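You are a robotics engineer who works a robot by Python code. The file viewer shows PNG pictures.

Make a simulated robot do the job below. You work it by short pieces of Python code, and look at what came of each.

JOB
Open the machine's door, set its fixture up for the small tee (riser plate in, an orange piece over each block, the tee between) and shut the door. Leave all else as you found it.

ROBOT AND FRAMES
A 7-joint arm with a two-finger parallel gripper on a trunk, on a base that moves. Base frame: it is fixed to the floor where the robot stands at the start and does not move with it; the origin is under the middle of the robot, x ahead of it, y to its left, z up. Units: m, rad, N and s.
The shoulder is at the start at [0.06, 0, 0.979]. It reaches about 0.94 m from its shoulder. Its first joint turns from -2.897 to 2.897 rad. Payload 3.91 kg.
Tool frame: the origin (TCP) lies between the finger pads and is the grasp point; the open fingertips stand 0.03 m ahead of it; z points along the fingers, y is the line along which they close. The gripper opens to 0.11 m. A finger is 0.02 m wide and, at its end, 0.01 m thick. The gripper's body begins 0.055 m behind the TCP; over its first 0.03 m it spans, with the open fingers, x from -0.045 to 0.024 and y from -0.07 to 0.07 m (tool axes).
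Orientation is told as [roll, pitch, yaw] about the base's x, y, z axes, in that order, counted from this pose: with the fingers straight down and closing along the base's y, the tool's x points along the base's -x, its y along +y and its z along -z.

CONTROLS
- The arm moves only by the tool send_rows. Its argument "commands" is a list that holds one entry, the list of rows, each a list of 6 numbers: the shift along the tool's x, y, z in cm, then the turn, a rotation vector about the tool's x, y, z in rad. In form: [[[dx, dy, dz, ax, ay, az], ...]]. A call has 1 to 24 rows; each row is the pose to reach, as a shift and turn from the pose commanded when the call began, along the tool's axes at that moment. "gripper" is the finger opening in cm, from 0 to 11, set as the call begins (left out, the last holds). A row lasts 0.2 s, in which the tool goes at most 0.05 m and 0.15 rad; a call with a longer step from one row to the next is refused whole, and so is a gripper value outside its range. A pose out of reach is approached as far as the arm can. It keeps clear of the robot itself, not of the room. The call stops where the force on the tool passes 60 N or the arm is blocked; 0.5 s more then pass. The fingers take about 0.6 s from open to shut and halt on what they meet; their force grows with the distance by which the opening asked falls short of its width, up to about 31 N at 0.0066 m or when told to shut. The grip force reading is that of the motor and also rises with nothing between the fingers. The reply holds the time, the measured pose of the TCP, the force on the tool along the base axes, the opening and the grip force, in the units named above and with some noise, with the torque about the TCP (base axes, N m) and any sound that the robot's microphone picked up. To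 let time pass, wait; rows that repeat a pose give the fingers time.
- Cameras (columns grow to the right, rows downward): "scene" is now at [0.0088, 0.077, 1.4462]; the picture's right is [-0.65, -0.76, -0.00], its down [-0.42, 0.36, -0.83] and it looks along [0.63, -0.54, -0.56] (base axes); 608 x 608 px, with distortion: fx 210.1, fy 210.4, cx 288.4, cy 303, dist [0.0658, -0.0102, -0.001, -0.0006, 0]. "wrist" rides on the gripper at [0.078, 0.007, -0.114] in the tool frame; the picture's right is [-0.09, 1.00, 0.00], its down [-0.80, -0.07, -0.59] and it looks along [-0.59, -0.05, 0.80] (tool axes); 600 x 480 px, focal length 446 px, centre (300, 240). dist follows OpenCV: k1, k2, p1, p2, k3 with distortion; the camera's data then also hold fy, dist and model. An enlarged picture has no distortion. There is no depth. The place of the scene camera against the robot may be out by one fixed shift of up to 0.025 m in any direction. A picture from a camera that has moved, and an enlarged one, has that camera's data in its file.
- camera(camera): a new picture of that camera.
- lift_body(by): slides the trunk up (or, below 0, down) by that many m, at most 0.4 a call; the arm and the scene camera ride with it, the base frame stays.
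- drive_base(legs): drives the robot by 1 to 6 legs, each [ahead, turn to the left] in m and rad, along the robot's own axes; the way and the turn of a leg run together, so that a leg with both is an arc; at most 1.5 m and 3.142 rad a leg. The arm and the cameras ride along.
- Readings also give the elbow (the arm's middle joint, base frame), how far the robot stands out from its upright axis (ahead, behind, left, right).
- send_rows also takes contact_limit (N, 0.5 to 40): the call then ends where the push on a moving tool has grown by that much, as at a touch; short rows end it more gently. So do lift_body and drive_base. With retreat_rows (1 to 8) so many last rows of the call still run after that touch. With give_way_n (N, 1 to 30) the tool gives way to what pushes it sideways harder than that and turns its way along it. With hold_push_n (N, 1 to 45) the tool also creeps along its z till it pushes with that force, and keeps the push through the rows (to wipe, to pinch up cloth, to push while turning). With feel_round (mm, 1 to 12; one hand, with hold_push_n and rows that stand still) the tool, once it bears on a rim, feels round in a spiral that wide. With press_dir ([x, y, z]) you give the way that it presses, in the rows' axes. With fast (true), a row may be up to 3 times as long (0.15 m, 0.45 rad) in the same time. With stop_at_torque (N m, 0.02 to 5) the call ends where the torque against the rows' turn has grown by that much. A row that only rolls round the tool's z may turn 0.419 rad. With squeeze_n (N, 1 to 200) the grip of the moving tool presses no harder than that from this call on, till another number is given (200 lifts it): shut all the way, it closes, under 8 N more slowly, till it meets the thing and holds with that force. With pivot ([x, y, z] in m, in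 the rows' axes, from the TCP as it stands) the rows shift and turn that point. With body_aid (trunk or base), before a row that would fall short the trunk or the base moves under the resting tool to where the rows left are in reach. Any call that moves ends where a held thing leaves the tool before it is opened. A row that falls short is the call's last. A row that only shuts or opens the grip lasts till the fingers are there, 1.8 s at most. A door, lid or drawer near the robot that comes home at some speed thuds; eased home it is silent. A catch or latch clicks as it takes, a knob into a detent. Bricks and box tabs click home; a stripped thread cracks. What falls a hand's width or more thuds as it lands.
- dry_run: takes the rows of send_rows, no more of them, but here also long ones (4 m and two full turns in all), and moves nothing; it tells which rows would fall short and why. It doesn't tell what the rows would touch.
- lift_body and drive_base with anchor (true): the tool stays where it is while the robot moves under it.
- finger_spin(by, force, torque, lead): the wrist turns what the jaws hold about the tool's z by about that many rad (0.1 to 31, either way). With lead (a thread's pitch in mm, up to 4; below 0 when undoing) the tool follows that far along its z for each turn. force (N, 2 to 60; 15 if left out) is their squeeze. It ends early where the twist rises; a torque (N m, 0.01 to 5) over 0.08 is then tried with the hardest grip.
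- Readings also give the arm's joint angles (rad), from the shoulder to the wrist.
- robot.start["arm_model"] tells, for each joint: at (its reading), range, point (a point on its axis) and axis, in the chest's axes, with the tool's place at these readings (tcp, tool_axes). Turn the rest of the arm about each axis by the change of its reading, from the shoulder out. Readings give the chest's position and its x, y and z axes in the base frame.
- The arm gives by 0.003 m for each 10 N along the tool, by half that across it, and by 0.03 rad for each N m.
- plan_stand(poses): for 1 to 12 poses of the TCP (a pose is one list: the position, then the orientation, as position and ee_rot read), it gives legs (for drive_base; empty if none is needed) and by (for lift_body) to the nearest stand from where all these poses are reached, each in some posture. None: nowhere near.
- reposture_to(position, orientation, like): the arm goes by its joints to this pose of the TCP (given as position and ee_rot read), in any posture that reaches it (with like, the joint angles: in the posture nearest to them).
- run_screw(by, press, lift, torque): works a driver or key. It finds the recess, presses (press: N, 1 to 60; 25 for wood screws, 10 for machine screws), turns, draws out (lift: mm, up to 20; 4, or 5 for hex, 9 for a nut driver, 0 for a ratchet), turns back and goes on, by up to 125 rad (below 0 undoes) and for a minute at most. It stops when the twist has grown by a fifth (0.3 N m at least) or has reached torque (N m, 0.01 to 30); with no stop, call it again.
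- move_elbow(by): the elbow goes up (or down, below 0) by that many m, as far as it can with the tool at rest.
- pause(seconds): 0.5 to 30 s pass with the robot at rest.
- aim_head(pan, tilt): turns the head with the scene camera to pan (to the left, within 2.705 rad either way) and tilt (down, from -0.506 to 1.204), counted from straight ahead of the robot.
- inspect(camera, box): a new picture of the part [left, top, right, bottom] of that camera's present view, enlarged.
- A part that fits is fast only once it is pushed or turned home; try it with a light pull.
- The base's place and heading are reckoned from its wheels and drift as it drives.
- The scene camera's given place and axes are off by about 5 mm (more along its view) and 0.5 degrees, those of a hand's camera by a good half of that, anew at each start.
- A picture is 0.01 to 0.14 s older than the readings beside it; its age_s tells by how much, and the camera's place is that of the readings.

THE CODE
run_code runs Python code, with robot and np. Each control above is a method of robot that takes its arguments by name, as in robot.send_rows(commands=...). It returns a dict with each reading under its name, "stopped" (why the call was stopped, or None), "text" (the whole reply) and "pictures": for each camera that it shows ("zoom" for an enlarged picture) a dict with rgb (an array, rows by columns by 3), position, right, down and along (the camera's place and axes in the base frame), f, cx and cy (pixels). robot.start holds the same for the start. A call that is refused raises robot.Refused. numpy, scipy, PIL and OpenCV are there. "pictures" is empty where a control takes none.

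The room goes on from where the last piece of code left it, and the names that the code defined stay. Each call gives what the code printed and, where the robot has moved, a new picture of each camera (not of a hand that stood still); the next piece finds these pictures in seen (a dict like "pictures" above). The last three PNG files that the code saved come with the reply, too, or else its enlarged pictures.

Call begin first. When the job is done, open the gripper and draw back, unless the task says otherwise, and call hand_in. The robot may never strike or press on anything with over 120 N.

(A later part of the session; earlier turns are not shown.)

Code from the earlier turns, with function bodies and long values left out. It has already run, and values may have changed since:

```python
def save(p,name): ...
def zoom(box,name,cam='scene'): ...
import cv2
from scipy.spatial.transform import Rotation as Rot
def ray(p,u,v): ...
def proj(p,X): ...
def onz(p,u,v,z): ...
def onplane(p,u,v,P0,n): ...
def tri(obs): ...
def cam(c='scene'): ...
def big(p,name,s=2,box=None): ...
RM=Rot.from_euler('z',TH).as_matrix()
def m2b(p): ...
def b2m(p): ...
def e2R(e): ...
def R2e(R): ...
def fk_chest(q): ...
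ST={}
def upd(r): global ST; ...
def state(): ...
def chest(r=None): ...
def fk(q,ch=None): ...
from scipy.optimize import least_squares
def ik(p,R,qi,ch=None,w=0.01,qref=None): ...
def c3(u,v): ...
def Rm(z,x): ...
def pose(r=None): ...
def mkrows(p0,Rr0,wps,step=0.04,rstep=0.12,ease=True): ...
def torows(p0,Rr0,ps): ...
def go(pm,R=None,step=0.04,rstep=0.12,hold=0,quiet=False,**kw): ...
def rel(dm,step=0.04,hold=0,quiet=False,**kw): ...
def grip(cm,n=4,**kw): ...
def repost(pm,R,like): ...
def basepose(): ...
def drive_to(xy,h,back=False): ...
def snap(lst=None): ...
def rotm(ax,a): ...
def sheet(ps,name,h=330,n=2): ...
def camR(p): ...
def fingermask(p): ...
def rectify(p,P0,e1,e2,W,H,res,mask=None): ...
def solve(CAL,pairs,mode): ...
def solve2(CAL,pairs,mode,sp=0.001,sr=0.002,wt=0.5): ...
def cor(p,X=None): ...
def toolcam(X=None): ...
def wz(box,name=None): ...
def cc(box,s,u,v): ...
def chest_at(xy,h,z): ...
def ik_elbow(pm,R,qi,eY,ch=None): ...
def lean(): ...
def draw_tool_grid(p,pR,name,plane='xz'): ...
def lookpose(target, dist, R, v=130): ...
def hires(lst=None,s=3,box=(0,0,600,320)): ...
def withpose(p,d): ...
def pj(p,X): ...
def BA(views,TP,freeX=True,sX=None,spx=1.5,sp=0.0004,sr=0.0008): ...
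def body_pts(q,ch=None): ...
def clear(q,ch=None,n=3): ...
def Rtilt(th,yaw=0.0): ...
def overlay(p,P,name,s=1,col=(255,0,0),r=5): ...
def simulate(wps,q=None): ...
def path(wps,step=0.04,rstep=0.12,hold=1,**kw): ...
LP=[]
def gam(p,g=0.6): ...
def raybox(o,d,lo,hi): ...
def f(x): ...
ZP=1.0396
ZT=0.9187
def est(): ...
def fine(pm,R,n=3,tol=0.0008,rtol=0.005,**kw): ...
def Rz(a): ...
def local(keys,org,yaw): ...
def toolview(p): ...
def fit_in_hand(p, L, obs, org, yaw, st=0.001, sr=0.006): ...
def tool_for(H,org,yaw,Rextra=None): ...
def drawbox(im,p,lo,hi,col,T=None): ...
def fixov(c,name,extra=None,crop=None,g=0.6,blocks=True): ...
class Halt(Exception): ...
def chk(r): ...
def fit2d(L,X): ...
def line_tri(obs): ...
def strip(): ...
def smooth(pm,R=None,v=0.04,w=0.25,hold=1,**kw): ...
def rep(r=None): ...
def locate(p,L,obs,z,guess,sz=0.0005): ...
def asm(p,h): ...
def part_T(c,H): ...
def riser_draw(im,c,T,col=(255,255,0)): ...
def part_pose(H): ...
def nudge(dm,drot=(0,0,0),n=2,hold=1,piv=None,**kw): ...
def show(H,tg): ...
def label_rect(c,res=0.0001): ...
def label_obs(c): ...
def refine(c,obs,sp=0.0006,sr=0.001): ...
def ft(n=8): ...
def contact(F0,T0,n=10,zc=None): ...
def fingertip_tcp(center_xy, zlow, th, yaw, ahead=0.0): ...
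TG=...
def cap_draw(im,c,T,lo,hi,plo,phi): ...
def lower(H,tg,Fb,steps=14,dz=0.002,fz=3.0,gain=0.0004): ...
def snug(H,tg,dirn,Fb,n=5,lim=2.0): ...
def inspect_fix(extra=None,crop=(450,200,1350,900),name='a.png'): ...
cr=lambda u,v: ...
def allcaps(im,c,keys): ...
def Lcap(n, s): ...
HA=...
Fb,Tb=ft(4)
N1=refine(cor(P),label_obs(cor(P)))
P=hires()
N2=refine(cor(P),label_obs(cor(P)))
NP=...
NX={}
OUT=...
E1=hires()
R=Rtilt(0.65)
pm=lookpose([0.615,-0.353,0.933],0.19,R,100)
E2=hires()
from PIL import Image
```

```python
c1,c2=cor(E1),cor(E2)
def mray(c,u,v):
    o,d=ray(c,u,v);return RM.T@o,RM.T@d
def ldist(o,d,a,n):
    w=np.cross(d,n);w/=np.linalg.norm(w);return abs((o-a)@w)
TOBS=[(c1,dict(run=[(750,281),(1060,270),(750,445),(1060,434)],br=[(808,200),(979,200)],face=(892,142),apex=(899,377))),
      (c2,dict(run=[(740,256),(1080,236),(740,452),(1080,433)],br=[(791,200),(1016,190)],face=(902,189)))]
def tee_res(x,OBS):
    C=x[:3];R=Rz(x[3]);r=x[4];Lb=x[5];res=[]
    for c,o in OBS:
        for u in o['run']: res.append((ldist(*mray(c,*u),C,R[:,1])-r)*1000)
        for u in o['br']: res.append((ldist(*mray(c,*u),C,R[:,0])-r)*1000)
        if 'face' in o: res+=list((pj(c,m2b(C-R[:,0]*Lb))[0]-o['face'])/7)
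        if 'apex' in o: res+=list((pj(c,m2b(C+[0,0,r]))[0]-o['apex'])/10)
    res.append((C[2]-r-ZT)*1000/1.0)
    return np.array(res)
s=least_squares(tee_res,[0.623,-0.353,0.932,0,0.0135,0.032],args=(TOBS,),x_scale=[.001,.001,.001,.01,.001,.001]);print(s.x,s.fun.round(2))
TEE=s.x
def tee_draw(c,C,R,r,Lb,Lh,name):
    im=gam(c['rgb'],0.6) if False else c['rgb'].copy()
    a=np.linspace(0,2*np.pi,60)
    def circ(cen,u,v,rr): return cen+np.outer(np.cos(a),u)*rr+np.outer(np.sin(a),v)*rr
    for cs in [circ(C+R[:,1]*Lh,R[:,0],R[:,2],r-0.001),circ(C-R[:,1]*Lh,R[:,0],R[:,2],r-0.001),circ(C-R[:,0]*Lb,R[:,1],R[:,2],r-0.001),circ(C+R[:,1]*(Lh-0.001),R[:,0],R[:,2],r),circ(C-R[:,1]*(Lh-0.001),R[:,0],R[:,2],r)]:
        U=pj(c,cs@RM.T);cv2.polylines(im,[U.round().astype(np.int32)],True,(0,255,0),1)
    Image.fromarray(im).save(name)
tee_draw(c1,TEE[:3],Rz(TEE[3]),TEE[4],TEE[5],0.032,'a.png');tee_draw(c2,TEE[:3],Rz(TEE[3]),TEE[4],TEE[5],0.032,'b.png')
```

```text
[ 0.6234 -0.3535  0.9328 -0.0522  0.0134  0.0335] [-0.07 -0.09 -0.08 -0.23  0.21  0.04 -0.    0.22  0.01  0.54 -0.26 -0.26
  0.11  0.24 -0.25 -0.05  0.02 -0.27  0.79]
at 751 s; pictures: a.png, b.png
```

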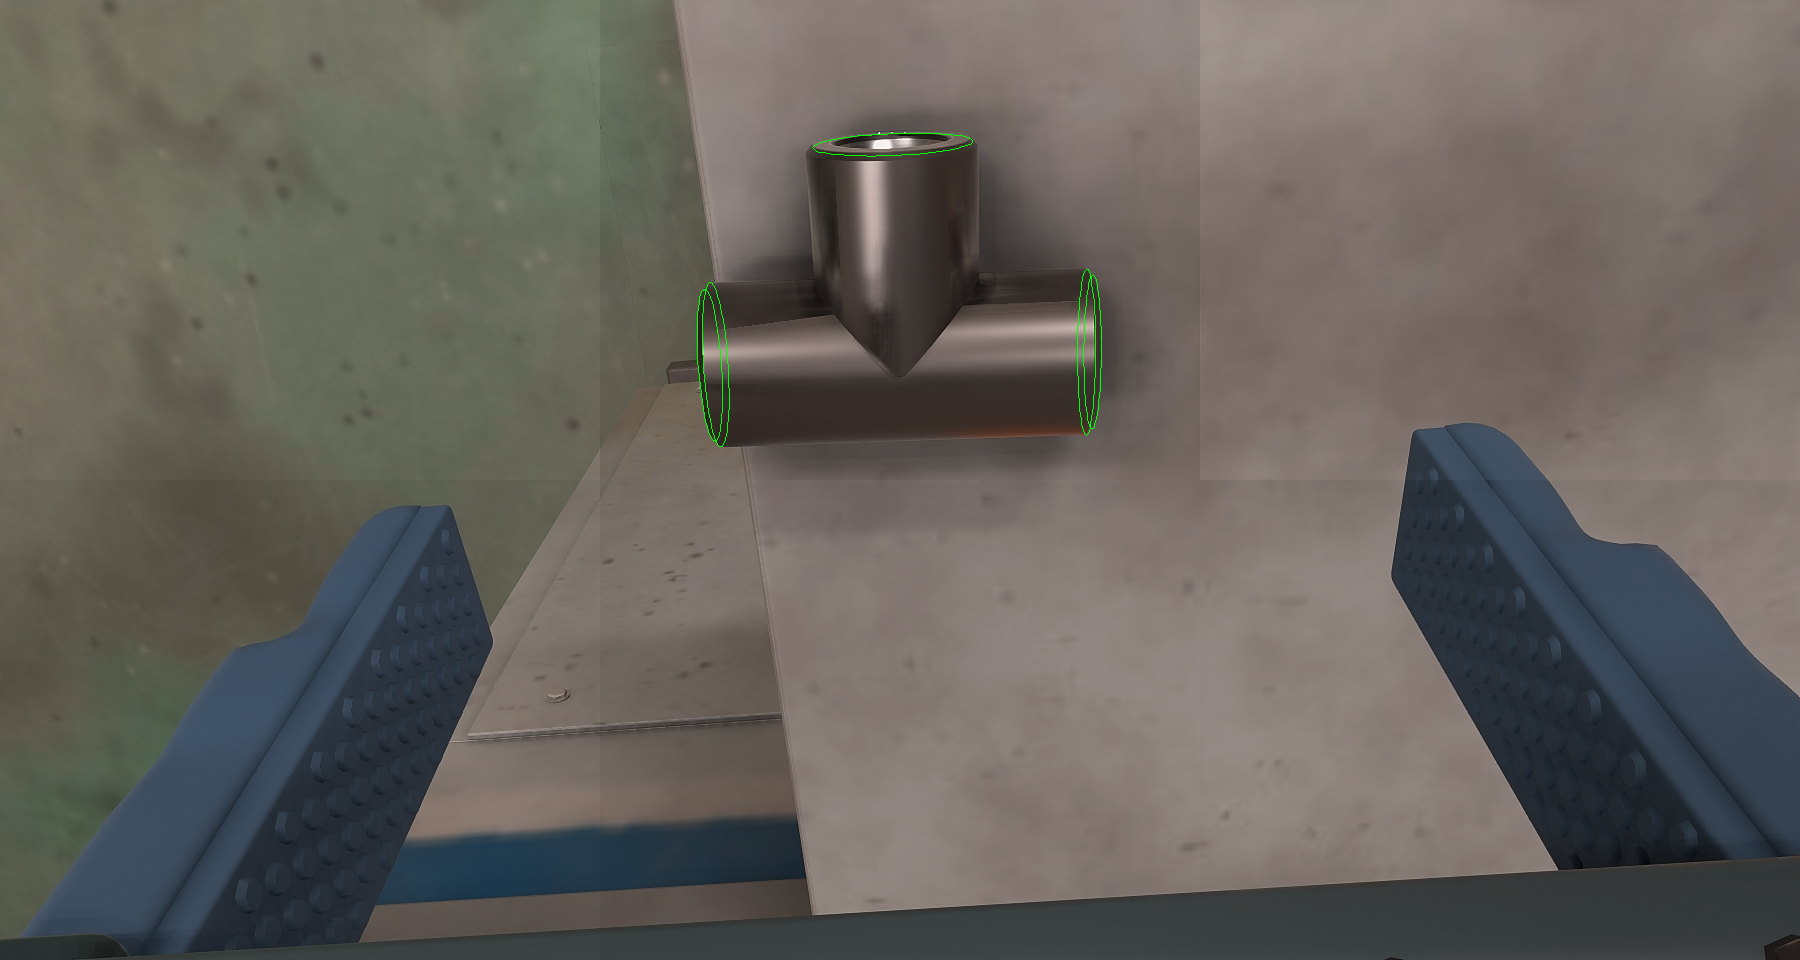

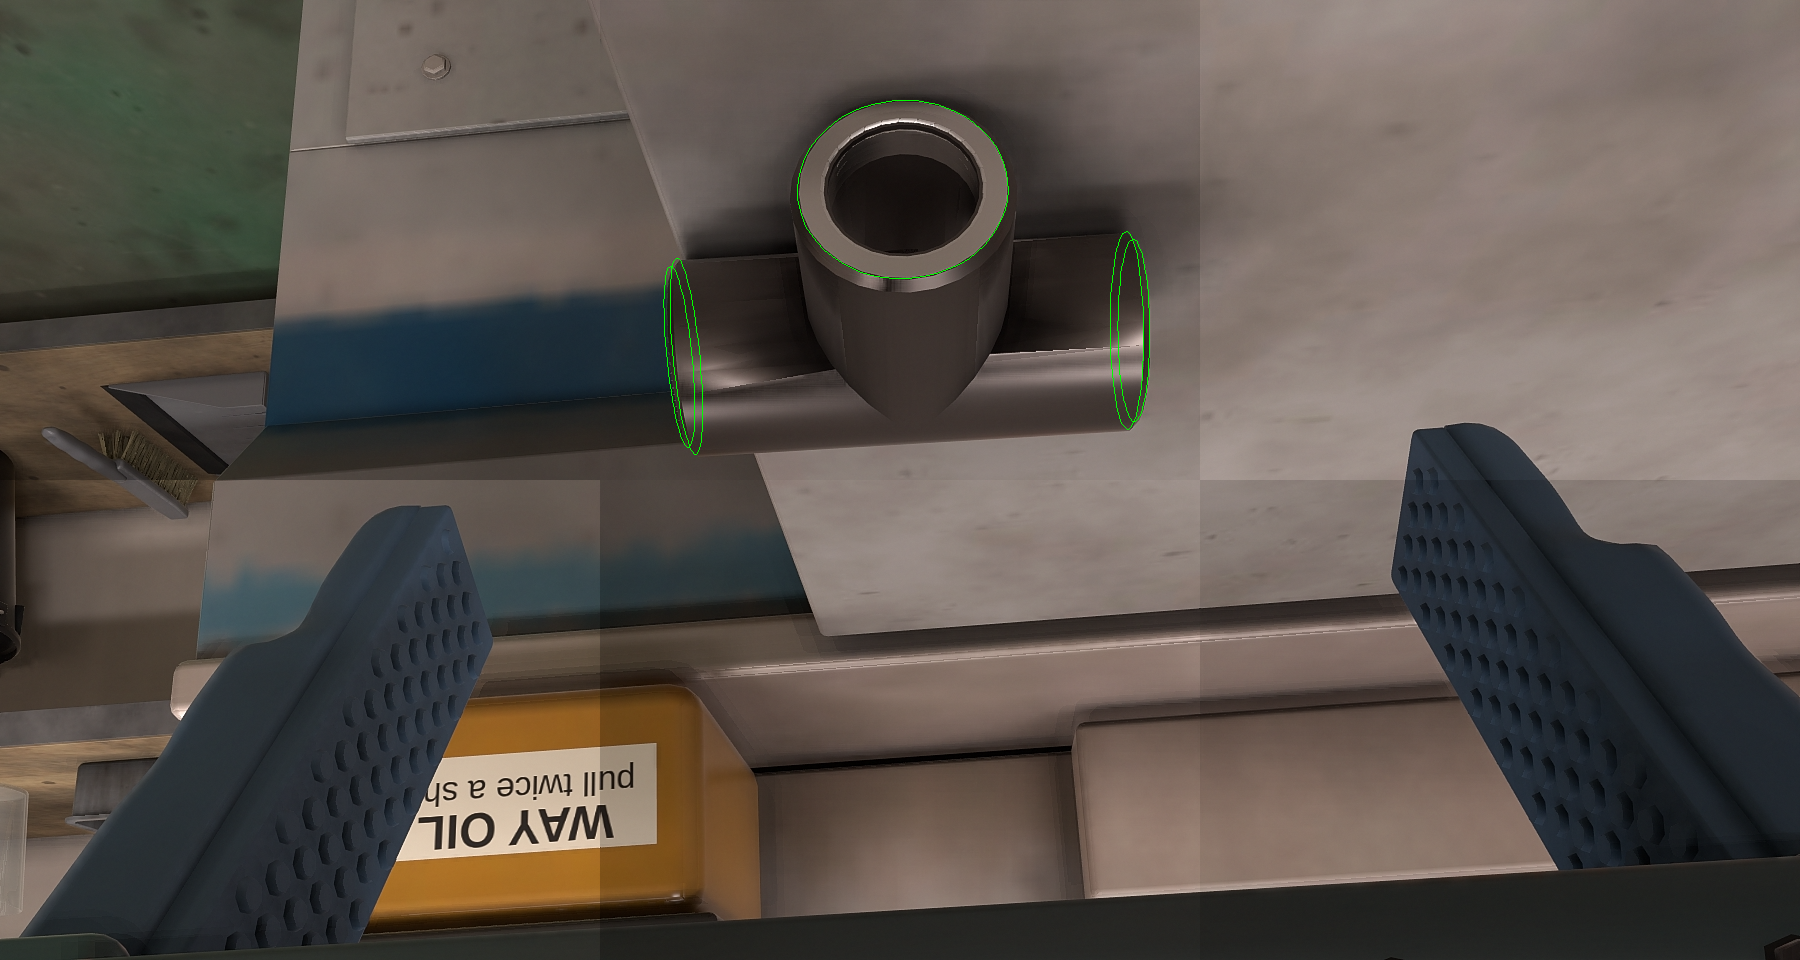

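```python
TH=0.62;yawE=TEE[3]
pg=fingertip_tcp(TEE[:2],TEE[2]+0.0003,TH,yawE,ahead=-0.004);Rg=Rtilt(TH,yawE);print(pg)
chk(go(pg+[0,0,0.028],Rg,step=0.01,hold=2,gripper=8.0))
fine(pg+[0,0,0.028],Rg)
chk(go(pg,Rg,step=0.005,hold=1,contact_limit=5))
fine(pg,Rg,contact_limit=5)
E3=hires();c3=cor(E3)
tee_draw(c3,TEE[:3],Rz(TEE[3]),TEE[4],TEE[5],0.032,'a.png');print(ft())
```

```text
[ 0.6101 -0.3528  0.9634]
t 752.4 M [ 0.6098 -0.3542  0.9926] z [ 0.579 -0.029 -0.815] x [-0.814  0.038 -0.579] F [-0.2  0.3  0.8] T [ 0.01 -0.02  0.04] w 0.0801 gf 0.1 
   > mean force: [0.0, -0.08, -0.02]
fine: err mm [-0.6 -0.6 -0.8] rot mrad [0.1 0.9 2.7] iters 3
t 757.7 M [ 0.6106 -0.3536  0.9634] z [ 0.58  -0.028 -0.814] x [-0.813  0.038 -0.581] F [0.1 0.7 0.3] T [0.03 0.   0.  ] w 0.0801 gf 0.0 
fine: err mm [-0.5  0.8 -0.3] rot mrad [ 0.8  0.7 -4.9] iters 3
(array([0.0888, 0.0867, 0.025 ]), array([-0.0071,  0.0015, -0.0063]))
at 766 s; pictures: scene, wrist, a.png
```

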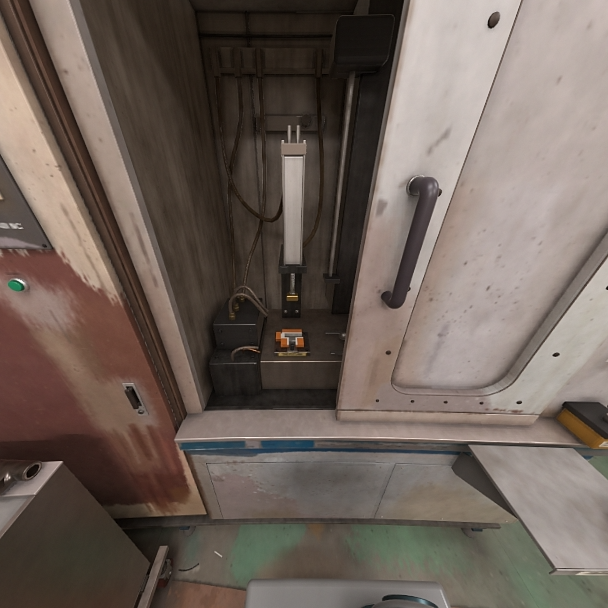

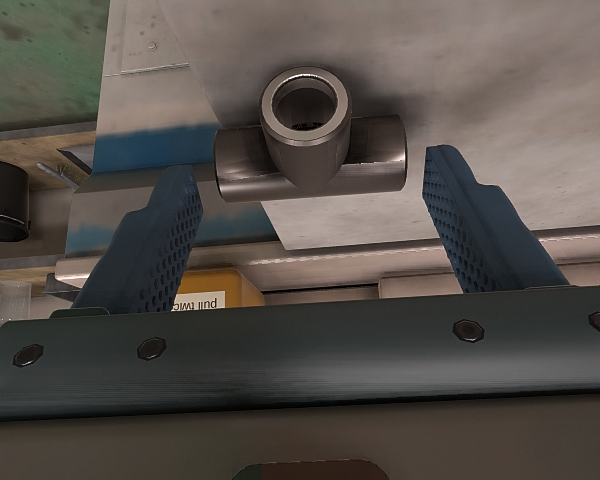

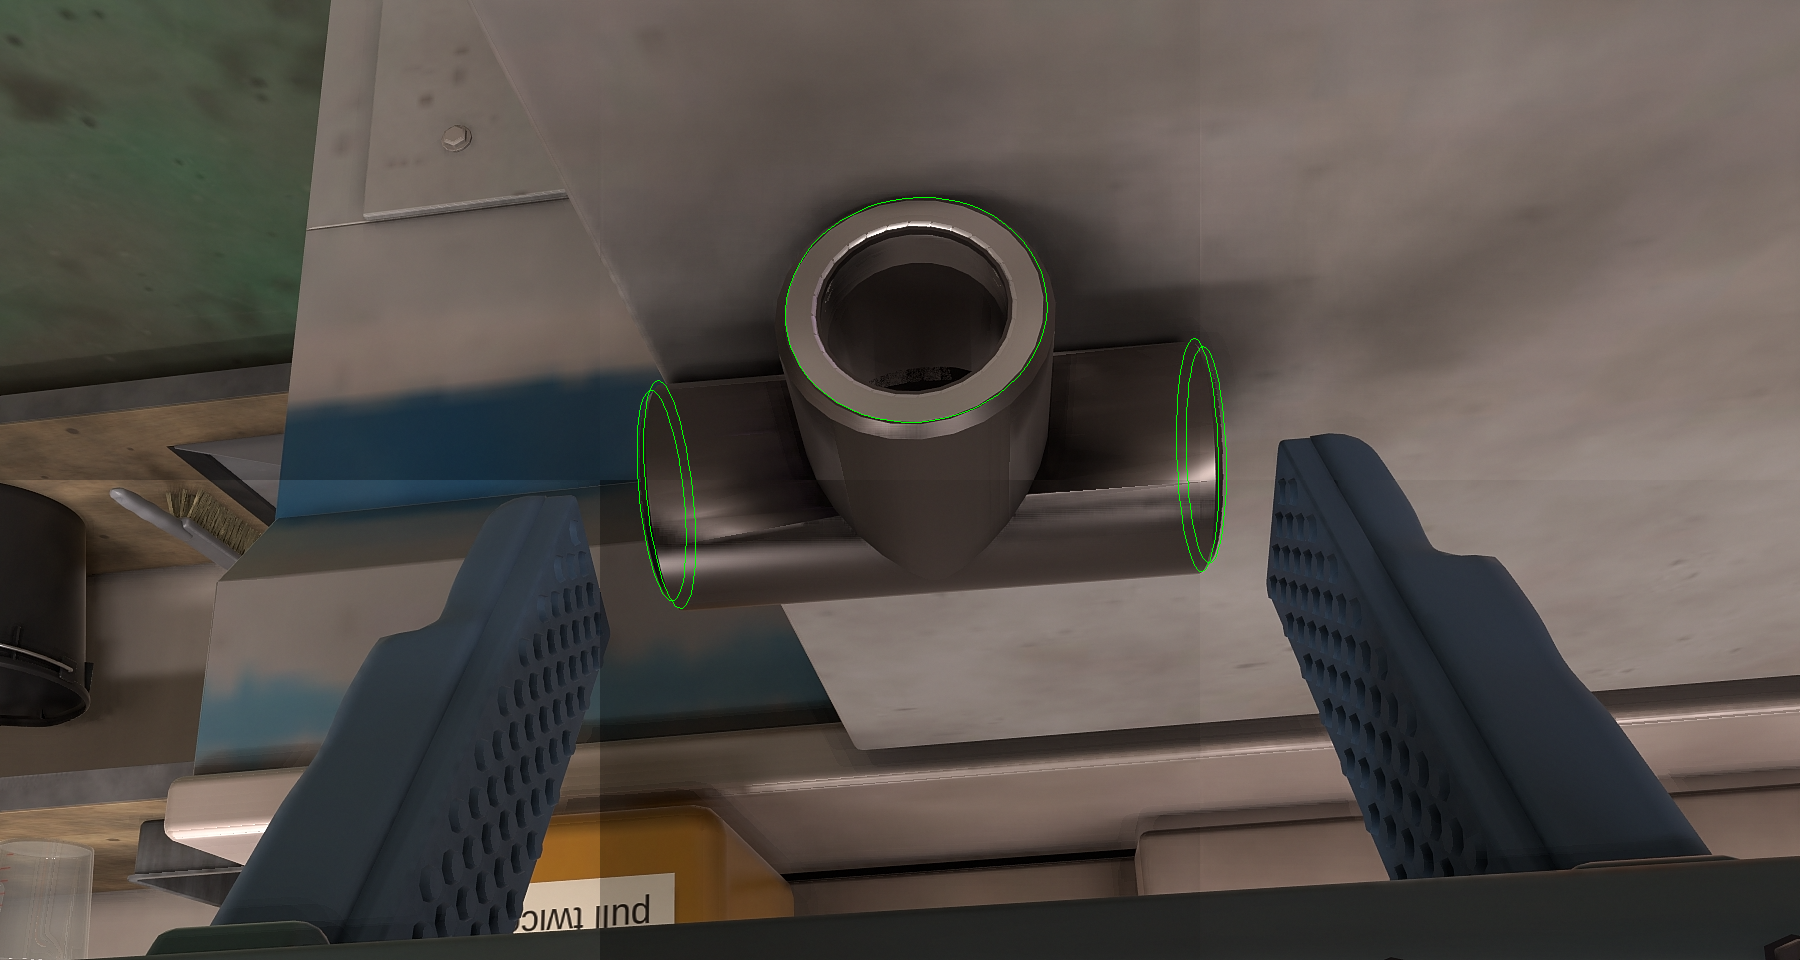

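```python
tv=toolview(E3)
t_,R_=est()
for (u,v),yy in [((1281,440),0.04),((1267,585),0.04),((576,497),-0.04),((610,632),-0.04)]:
    o,d=ray(tv,u,v);P=o+d*(yy-o[1])/d[1]
    W=b2m(t_+R_@P)
    print((P*1000).round(1),'rel tee',(Rz(yawE).T@(W-TEE[:3])*1000).round(1))
```

```text
[11.5 40.  26.6] rel tee [-6.8 39.2  2.4]
[-7.5 40.  27.1] rel tee [ 8.9 39.3 13.1]
[ 10.8 -40.   27.5] rel tee [ -5.4 -40.8   2.2]
[ -7.6 -40.   27.4] rel tee [  9.5 -40.7  13. ]
at 766 s; pictures: none, as the robot has not moved
```

```python
chk(nudge([0.0008,0.0005,-0.0015],n=2,contact_limit=5))
state();print(b2m(est()[0]));F0,T0=ft()
chk(grip(6.9,n=3))
chk(grip(0,n=8,squeeze_n=200))
E4=hires();c4=cor(E4);print(ft())
tee_draw(c4,TEE[:3],Rz(TEE[3]),TEE[4],TEE[5],0.032,'a.png')
assert ST['gripper_force']>28
chk(nudge([0,0,0.012],n=5,hold=2));print(ft(),ST['gripper_force'],ST.get('gripper_width'))
E5=hires();Image.fromarray(E5['rgb']).save('b.png')
```

```text
[ 0.6107 -0.3532  0.9628]
t 772.5 M [ 0.6098 -0.3531  0.9636] z [ 0.581 -0.028 -0.813] x [-0.812  0.039 -0.582] F [ 0.1  0.  -0.3] T [ 0.   -0.01 -0.04] w 0.0686 gf 0.1 
   > mean force: [0.06, 0.08, -0.13]
t 774.7 M [ 0.6097 -0.3536  0.9635] z [ 0.581 -0.03  -0.813] x [-0.812  0.039 -0.582] F [ 0.4 -0.1  1.4] T [0.02 0.03 0.  ] w 0.0639 gf 31.3 
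   > mean force: [0.24, 0.25, 0.38]
(array([-0.2231,  0.0318,  0.4938]), array([-0.0006,  0.013 , -0.0213]))
(array([-0.0745,  0.0348, -1.8438]), array([ 0.0061,  0.0167, -0.0013])) 31.1 None
at 785 s; pictures: scene, wrist, a.png, b.png
```

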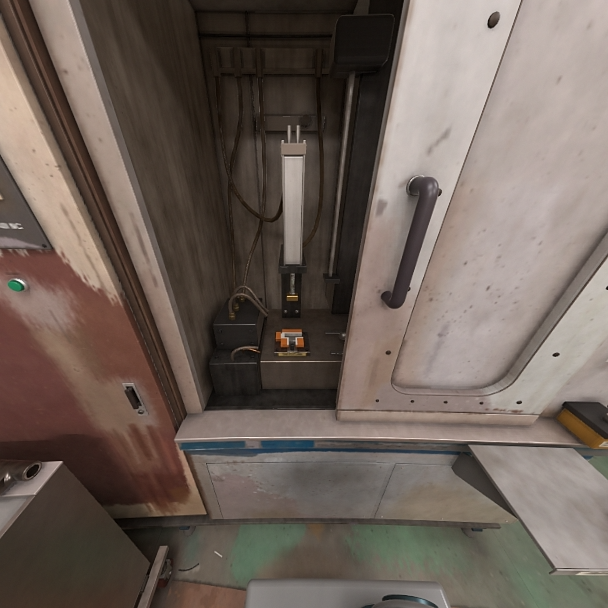

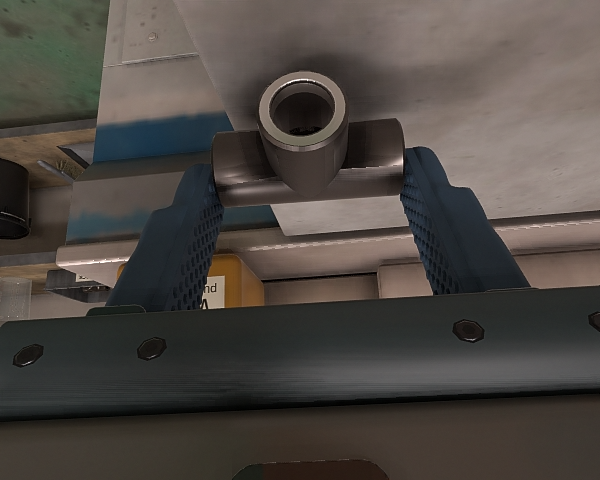

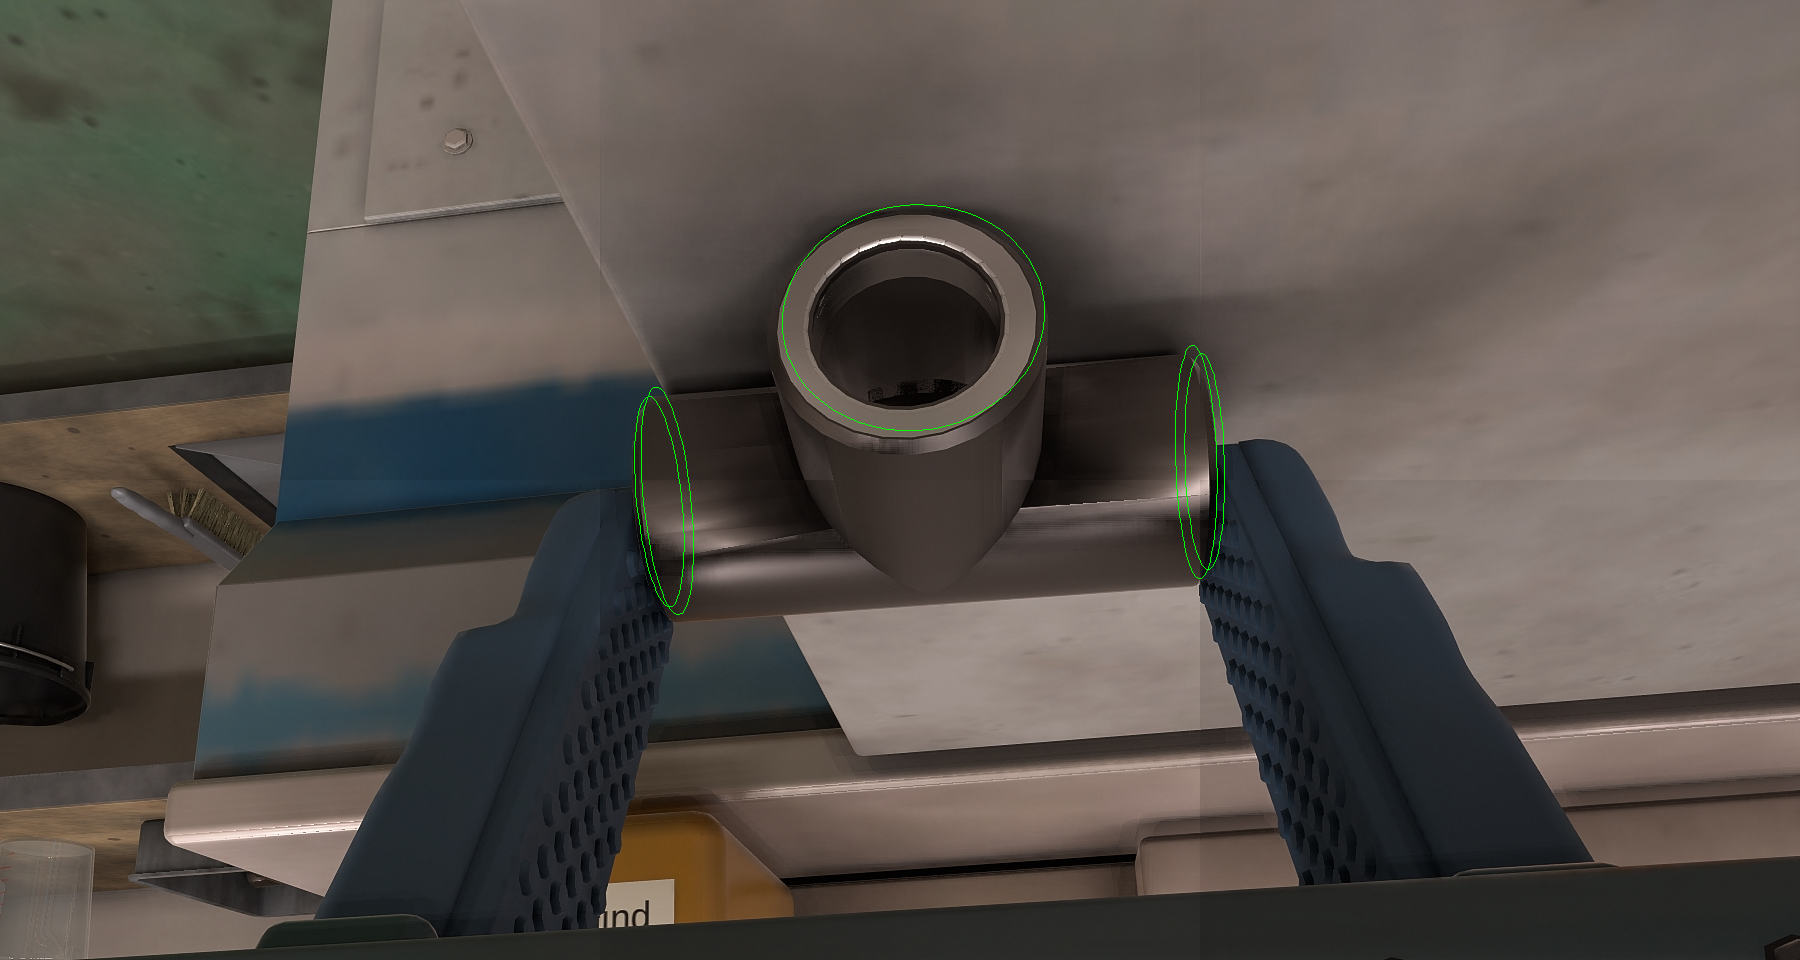

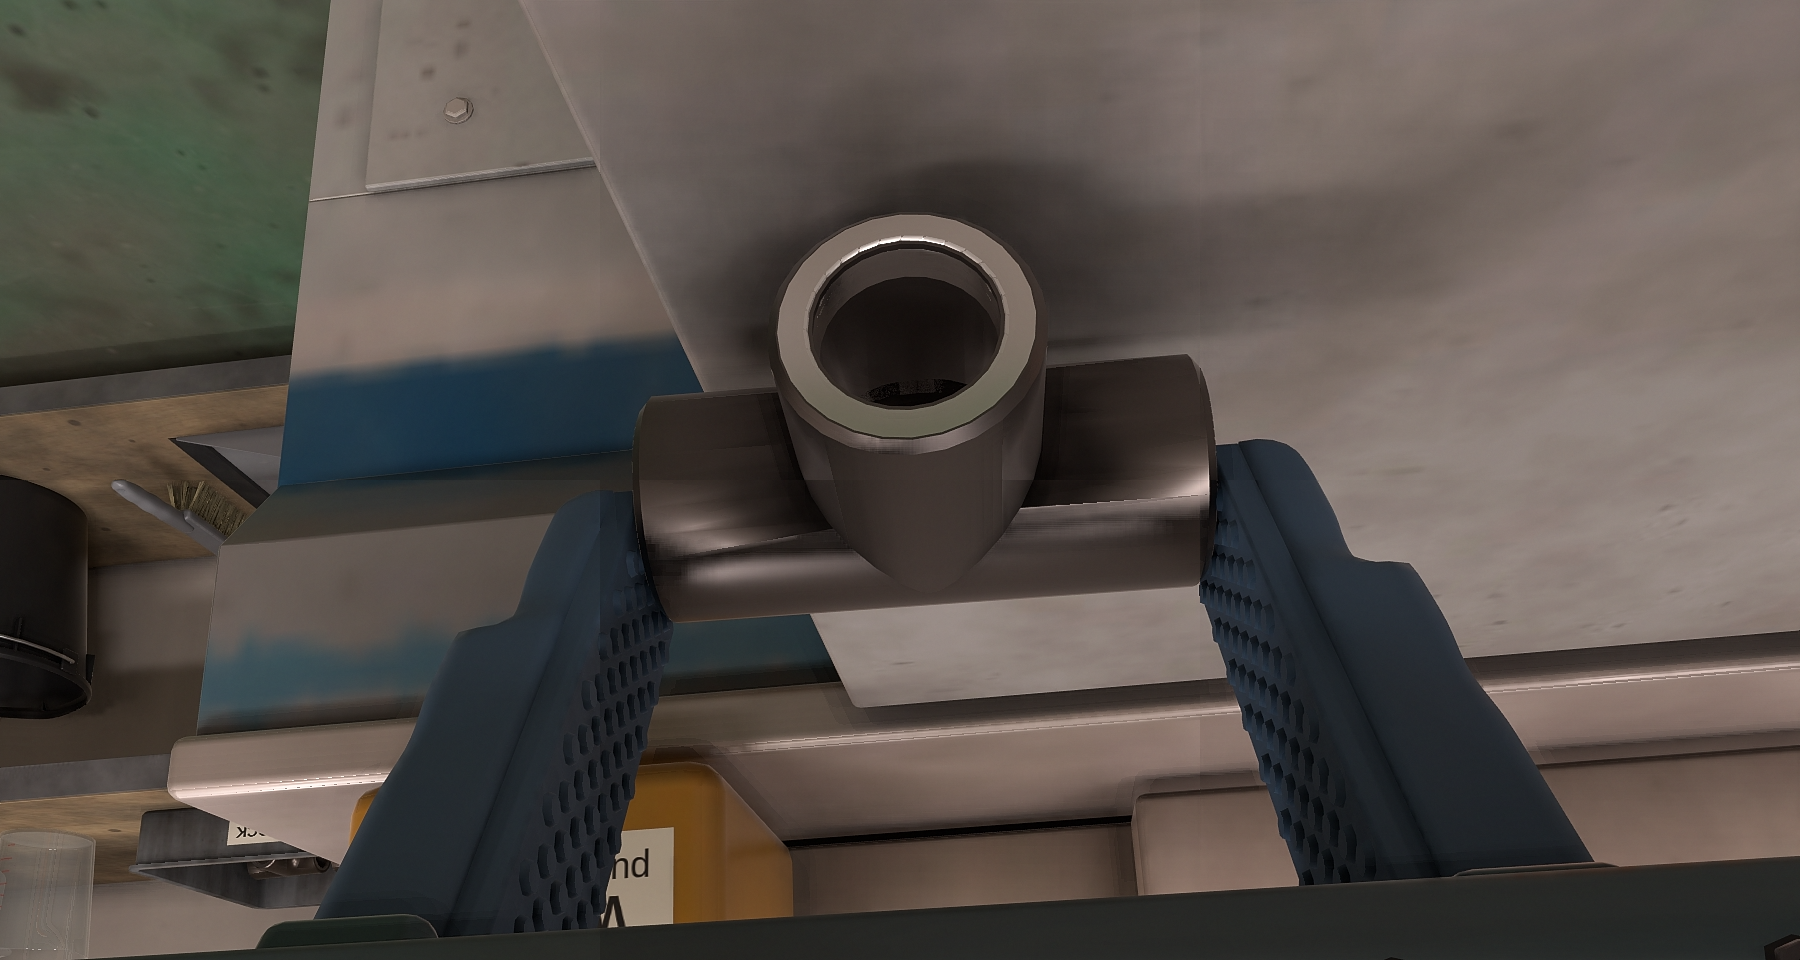

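```python
def tee_in_hand(p,o,x0=None):
    tv=toolview(p)
    Rn=(RM.T@Rg).T@Rz(yawE)  # nominal tee axes in the tool
    def un(x): return Rn@Rot.from_rotvec(x[:3]).as_matrix(),x[3:6]
    def f(x):
        R,C=un(x);res=[];r=0.0134
        for u in o['run']: res.append((ldist(*ray(tv,*u),C,R[:,1])-r)*1e4)
        for u in o['br']: res.append((ldist(*ray(tv,*u),C,R[:,0])-r)*1e4)
        for u in o['rim']:
            oo,d=ray(tv,*u);Fc=C-R[:,0]*0.0335;P=oo+d*((Fc-oo)@R[:,0])/(d@R[:,0]);res.append((np.linalg.norm(P-Fc)-0.0124)*1e4)
        res+=[x[0]/0.01,x[2]/0.01,x[1]/0.02,x[4]/0.0005]
        return np.array(res)
    s=least_squares(f,[0,0,0,0.006,0,0.032],x_scale=[.01]*3+[.001]*3);print((s.x*1000).round(1),s.fun.round(1))
    return un(s.x)
oE=dict(run=[(680,395),(1170,355),(700,620),(1180,587)],br=[(776,385),(1046,370)],rim=[(908,214),(778,332),(1036,322),(905,438)])
HE=tee_in_hand(E5,oE)
print('nominal',(RM.T@Rg).T@(TEE[:3]-np.array([0.6103,-0.3533,0.9631])))
Rt_,tt=part_T(cor(E4),HE);print('at grip',b2m(tt),Rot.from_matrix(RM.T@Rt_).as_rotvec())
def imdiff(a,b,box=(250,60,360,160)):
    A=cv2.cvtColor(a,cv2.COLOR_RGB2GRAY).astype(np.float32);B=cv2.cvtColor(b,cv2.COLOR_RGB2GRAY).astype(np.float32)
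    T=A[85:135,278:328];m=cv2.matchTemplate(B[65:155,258:348],T,cv2.TM_CCOEFF_NORMED);_,mx,_,l=cv2.minMaxLoc(m);return (l[0]-20,l[1]-20,round(mx,2))
ref=snap()['rgb']
smooth(b2m(pose()[0])+[0,0.06,0.003],Rtilt(TH,0))
for k in range(2):
    chk(nudge([0,0,0.025],n=1,hold=0));chk(nudge([0,0,-0.025],n=1,hold=0))
    chk(nudge([-0.02,0,0],n=1,hold=0));chk(nudge([0.02,0,0],n=1,hold=0))
    print(imdiff(ref,snap()['rgb']),ST['gripper_force'])
E6=hires();Image.fromarray(E6['rgb']).save('b.png')
```

```text
[  4.3 -10.3   3.9   5.6   0.1  32.4] [-0.9 -0.2 -0.7  0.1  1.2  0.7  0.9 -1.3 -0.8  0.2  0.4  0.4 -0.5  0.2]
nominal [0.007  0.0005 0.0322]
at grip [ 0.6248 -0.354   0.9332] [ 0.0017 -0.0116 -0.044 ]
t 788.6 M [ 0.6104 -0.2944  0.9775] z [ 0.58  -0.003 -0.814] x [-0.814 -0.001 -0.58 ] F [-0.5 -0.6 -2.6] T [-0.01 -0.    0.02] w 0.0639 gf 30.5 
(0, 0, 0.93) 31.2
(0, 0, 0.91) 31.0
at 796 s; pictures: scene, wrist, b.png
```

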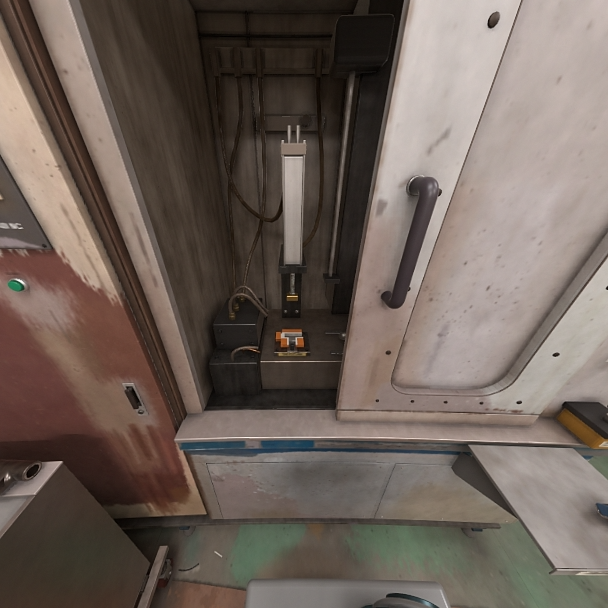

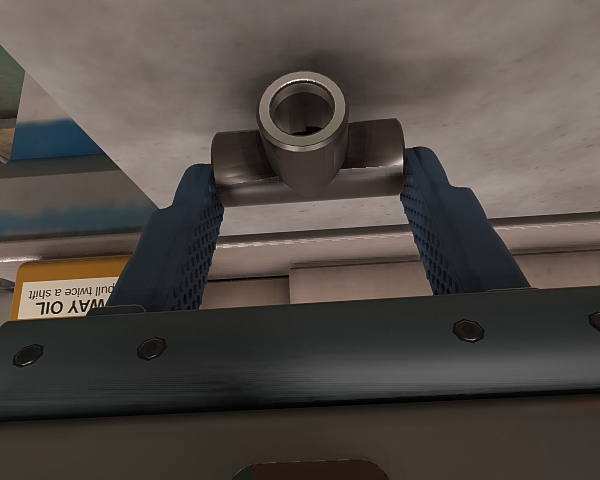

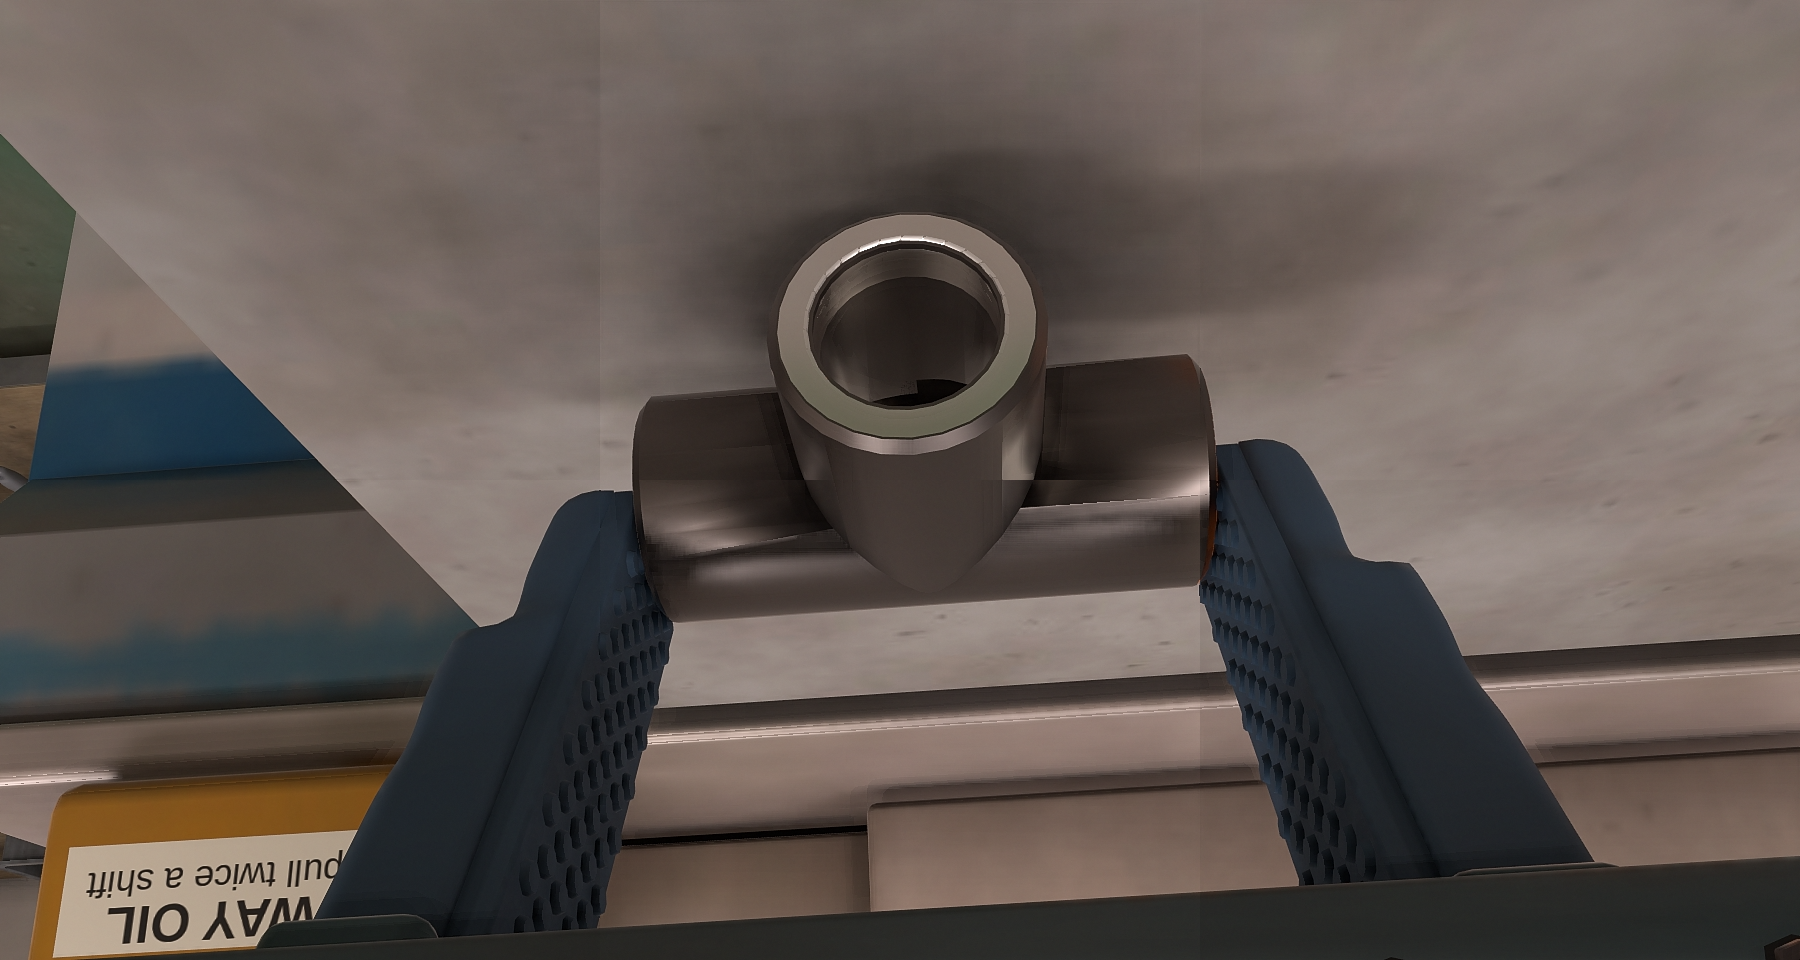

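```python
smooth([0.60,-0.28,1.04],Rtilt(0.55),v=0.06)
chk(path([([0.60,-0.08,1.10],Rtilt(0.4)),([0.66,0.20,1.16],Rtilt(0.3))],step=0.02,rstep=0.06))
print(imdiff(ref,snap()['rgb']),ST['gripper_force'])
chk(path([([0.70,0.46,1.16],Rtilt(0.3))],step=0.02,rstep=0.06))
print(imdiff(ref,snap()['rgb']),ST['gripper_force'])
chk(path([([0.90,0.455,1.14],Rtilt(0.5))],step=0.02,rstep=0.06))
print(imdiff(ref,snap()['rgb']),ST['gripper_force'],ST['joint angles'])
tgE=np.array([1.1337,0.4485,ZP+0.006+0.0135])
print(tool_for(HE,tgE,-0.002))
```

```text
t 797.9 M [ 0.5997 -0.28    1.0407] z [ 0.523  0.005 -0.853] x [-0.853  0.002 -0.523] F [-0.2 -0.2 -2. ] T [-0.02 -0.01  0.  ] w 0.0639 gf 31.0 
t 804.8 M [0.6603 0.2007 1.1562] z [ 0.296 -0.004 -0.955] x [-0.955 -0.002 -0.296] F [ 0.4  0.1 -2.4] T [-0.01  0.01 -0.01] w 0.0639 gf 31.1 
   elbow [0.451 0.485 1.497] [('handle', 'wrist', 0.114), ('door', 'body', 0.133), ('ledge', 'body', 0.3)]
(0, 0, 0.91) 31.0
t 808.5 M [0.7011 0.4594 1.1617] z [ 0.288  0.002 -0.958] x [-0.958  0.001 -0.288] F [-1.   0.5 -1. ] T [ 0.03 -0.02  0.  ] w 0.0639 gf 30.5 
   elbow [0.338 0.638 1.362] [('door', 'body', 0.131), ('handle', 'body', 0.191), ('jamb', 'body', 0.262)]
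(0, 0, 0.91) 31.6
t 811.6 M [0.9002 0.4519 1.141 ] z [ 0.479 -0.006 -0.878] x [-0.878  0.    -0.479] F [ 0.1 -0.3 -2.7] T [ 0.04 -0.02 -0.02] w 0.0639 gf 30.8 
   elbow [0.502 0.634 1.356] [('door', 'body', 0.083), ('lbox', 'body', 0.151), ('handle', 'wrist', 0.161)]
(0, 0, 0.89) 31.7 [1.766, -1.031, 1.482, 2.023, 1.379, 1.023, -0.75]
(array([1.1197, 0.4486, 1.0889]), array([[-0.7729,  0.3362,  0.5381],
       [ 0.2733,  0.9418, -0.1959],
       [-0.5726, -0.0044, -0.8198]]))
at 812 s; pictures: scene, wrist
```

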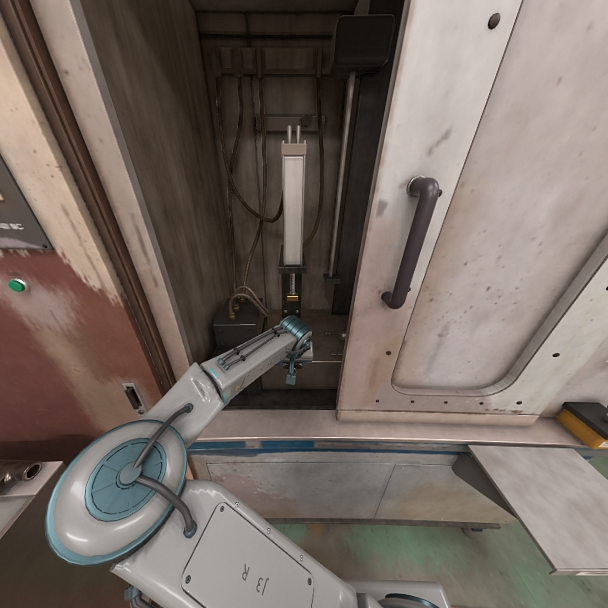

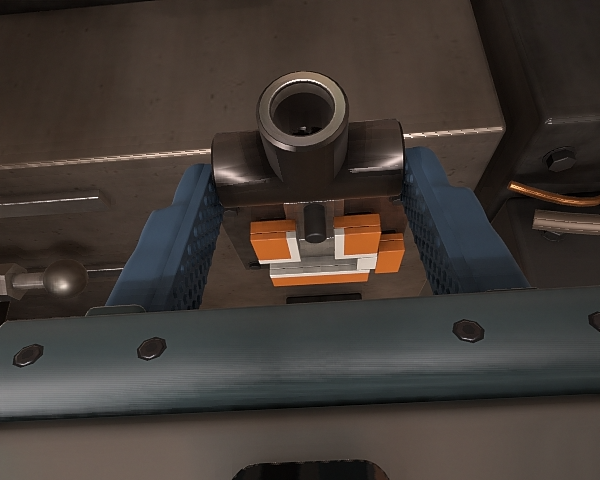

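```python
pT,RT=tool_for(HE,tgE,-0.002)
wps=[([1.0,0.45,pT[2]+0.038],RT),(pT+[-0.01,0,0.036],RT),(pT+[0,0,0.026],RT),(pT,RT)]
simulate(wps,ST['joint angles'])
```

```text
sim end q [ 2.3  -1.26  1.72  1.32  1.53  0.96 -0.54] worst (('pad', 'body', 0.019), array([1.12 , 0.449, 1.115]))
at 812 s; pictures: none, as the robot has not moved
```

```python
smooth([1.0,0.449,pT[2]+0.037],RT,v=0.06)
chk(go(pT+[-0.022,0,0.035],RT,step=0.005,contact_limit=6))
chk(go(pT+[0,0,0.024],RT,step=0.005,contact_limit=6))
fine(pT+[0,0,0.024],RT,contact_limit=6)
show(HE,tgE);Fb,Tb=ft();print(Fb,Tb)
E7=hires();c7=cor(E7)
tee_draw(c7,tgE,Rz(-0.002),0.0134,0.0335,0.032,'a.png')
print({k:np.round(v,4) for k,v in NX.items()})
```

```text
t 815.3 M [0.9989 0.4494 1.1263] z [ 0.574 -0.004 -0.819] x [-0.819  0.001 -0.574] F [ 0.   0.2 -1.3] T [0.04 0.01 0.02] w 0.0639 gf 31.3 
t 819.9 M [1.0958 0.4489 1.1244] z [ 0.574 -0.005 -0.818] x [-0.818  0.002 -0.575] F [ 0.4  0.3 -2.4] T [ 0.01  0.   -0.01] w 0.0639 gf 30.6 
t 821.6 M [1.1216 0.4487 1.1129] z [ 0.574 -0.005 -0.818] x [-0.818  0.002 -0.575] F [ 0.7 -0.1 -3. ] T [-0.02 -0.02 -0.01] w 0.0639 gf 31.3 
fine: err mm [-1.1 -0.4  0.4] rot mrad [-0.5  2.1 -0.8] iters 3
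part - target mm [ 1.1  0.4 23.6] rot mrad [ 1.3 -1.1 -0.1] F [ 0.2 -0.1 -2. ] T [-0.04 -0.01 -0.01] gf 31.4
[ 0.1157 -0.0164 -1.8175] [-0.0068  0.0042 -0.0063]
{'A_bl': array([1.1195, 0.4341, 1.0613]), 'A_br': array([1.1193, 0.4002, 1.0615]), 'A_fl': array([1.0745, 0.4342, 1.0607]), 'A_fr': array([1.0745, 0.4006, 1.0611]), 'B_br': array([1.1198, 0.4629, 1.0612]), 'B_bl': array([1.1193, 0.4966, 1.0616]), 'B_fr': array([1.0746, 0.4627, 1.0605]), 'B_fl': array([1.0749, 0.4964, 1.0605]), 'C_wf': array([1.1224, 0.4812, 1.0606]), 'C_wb': array([1.1472, 0.4815, 1.0613]), 'C_fl': array([1.1118, 0.5185, 1.0602]), 'D_fr': array([1.1477, 0.4045, 1.0615]), 'D_wl': array([1.1562, 0.4926, 1.0608])}
at 831 s; pictures: scene, wrist, a.png
```

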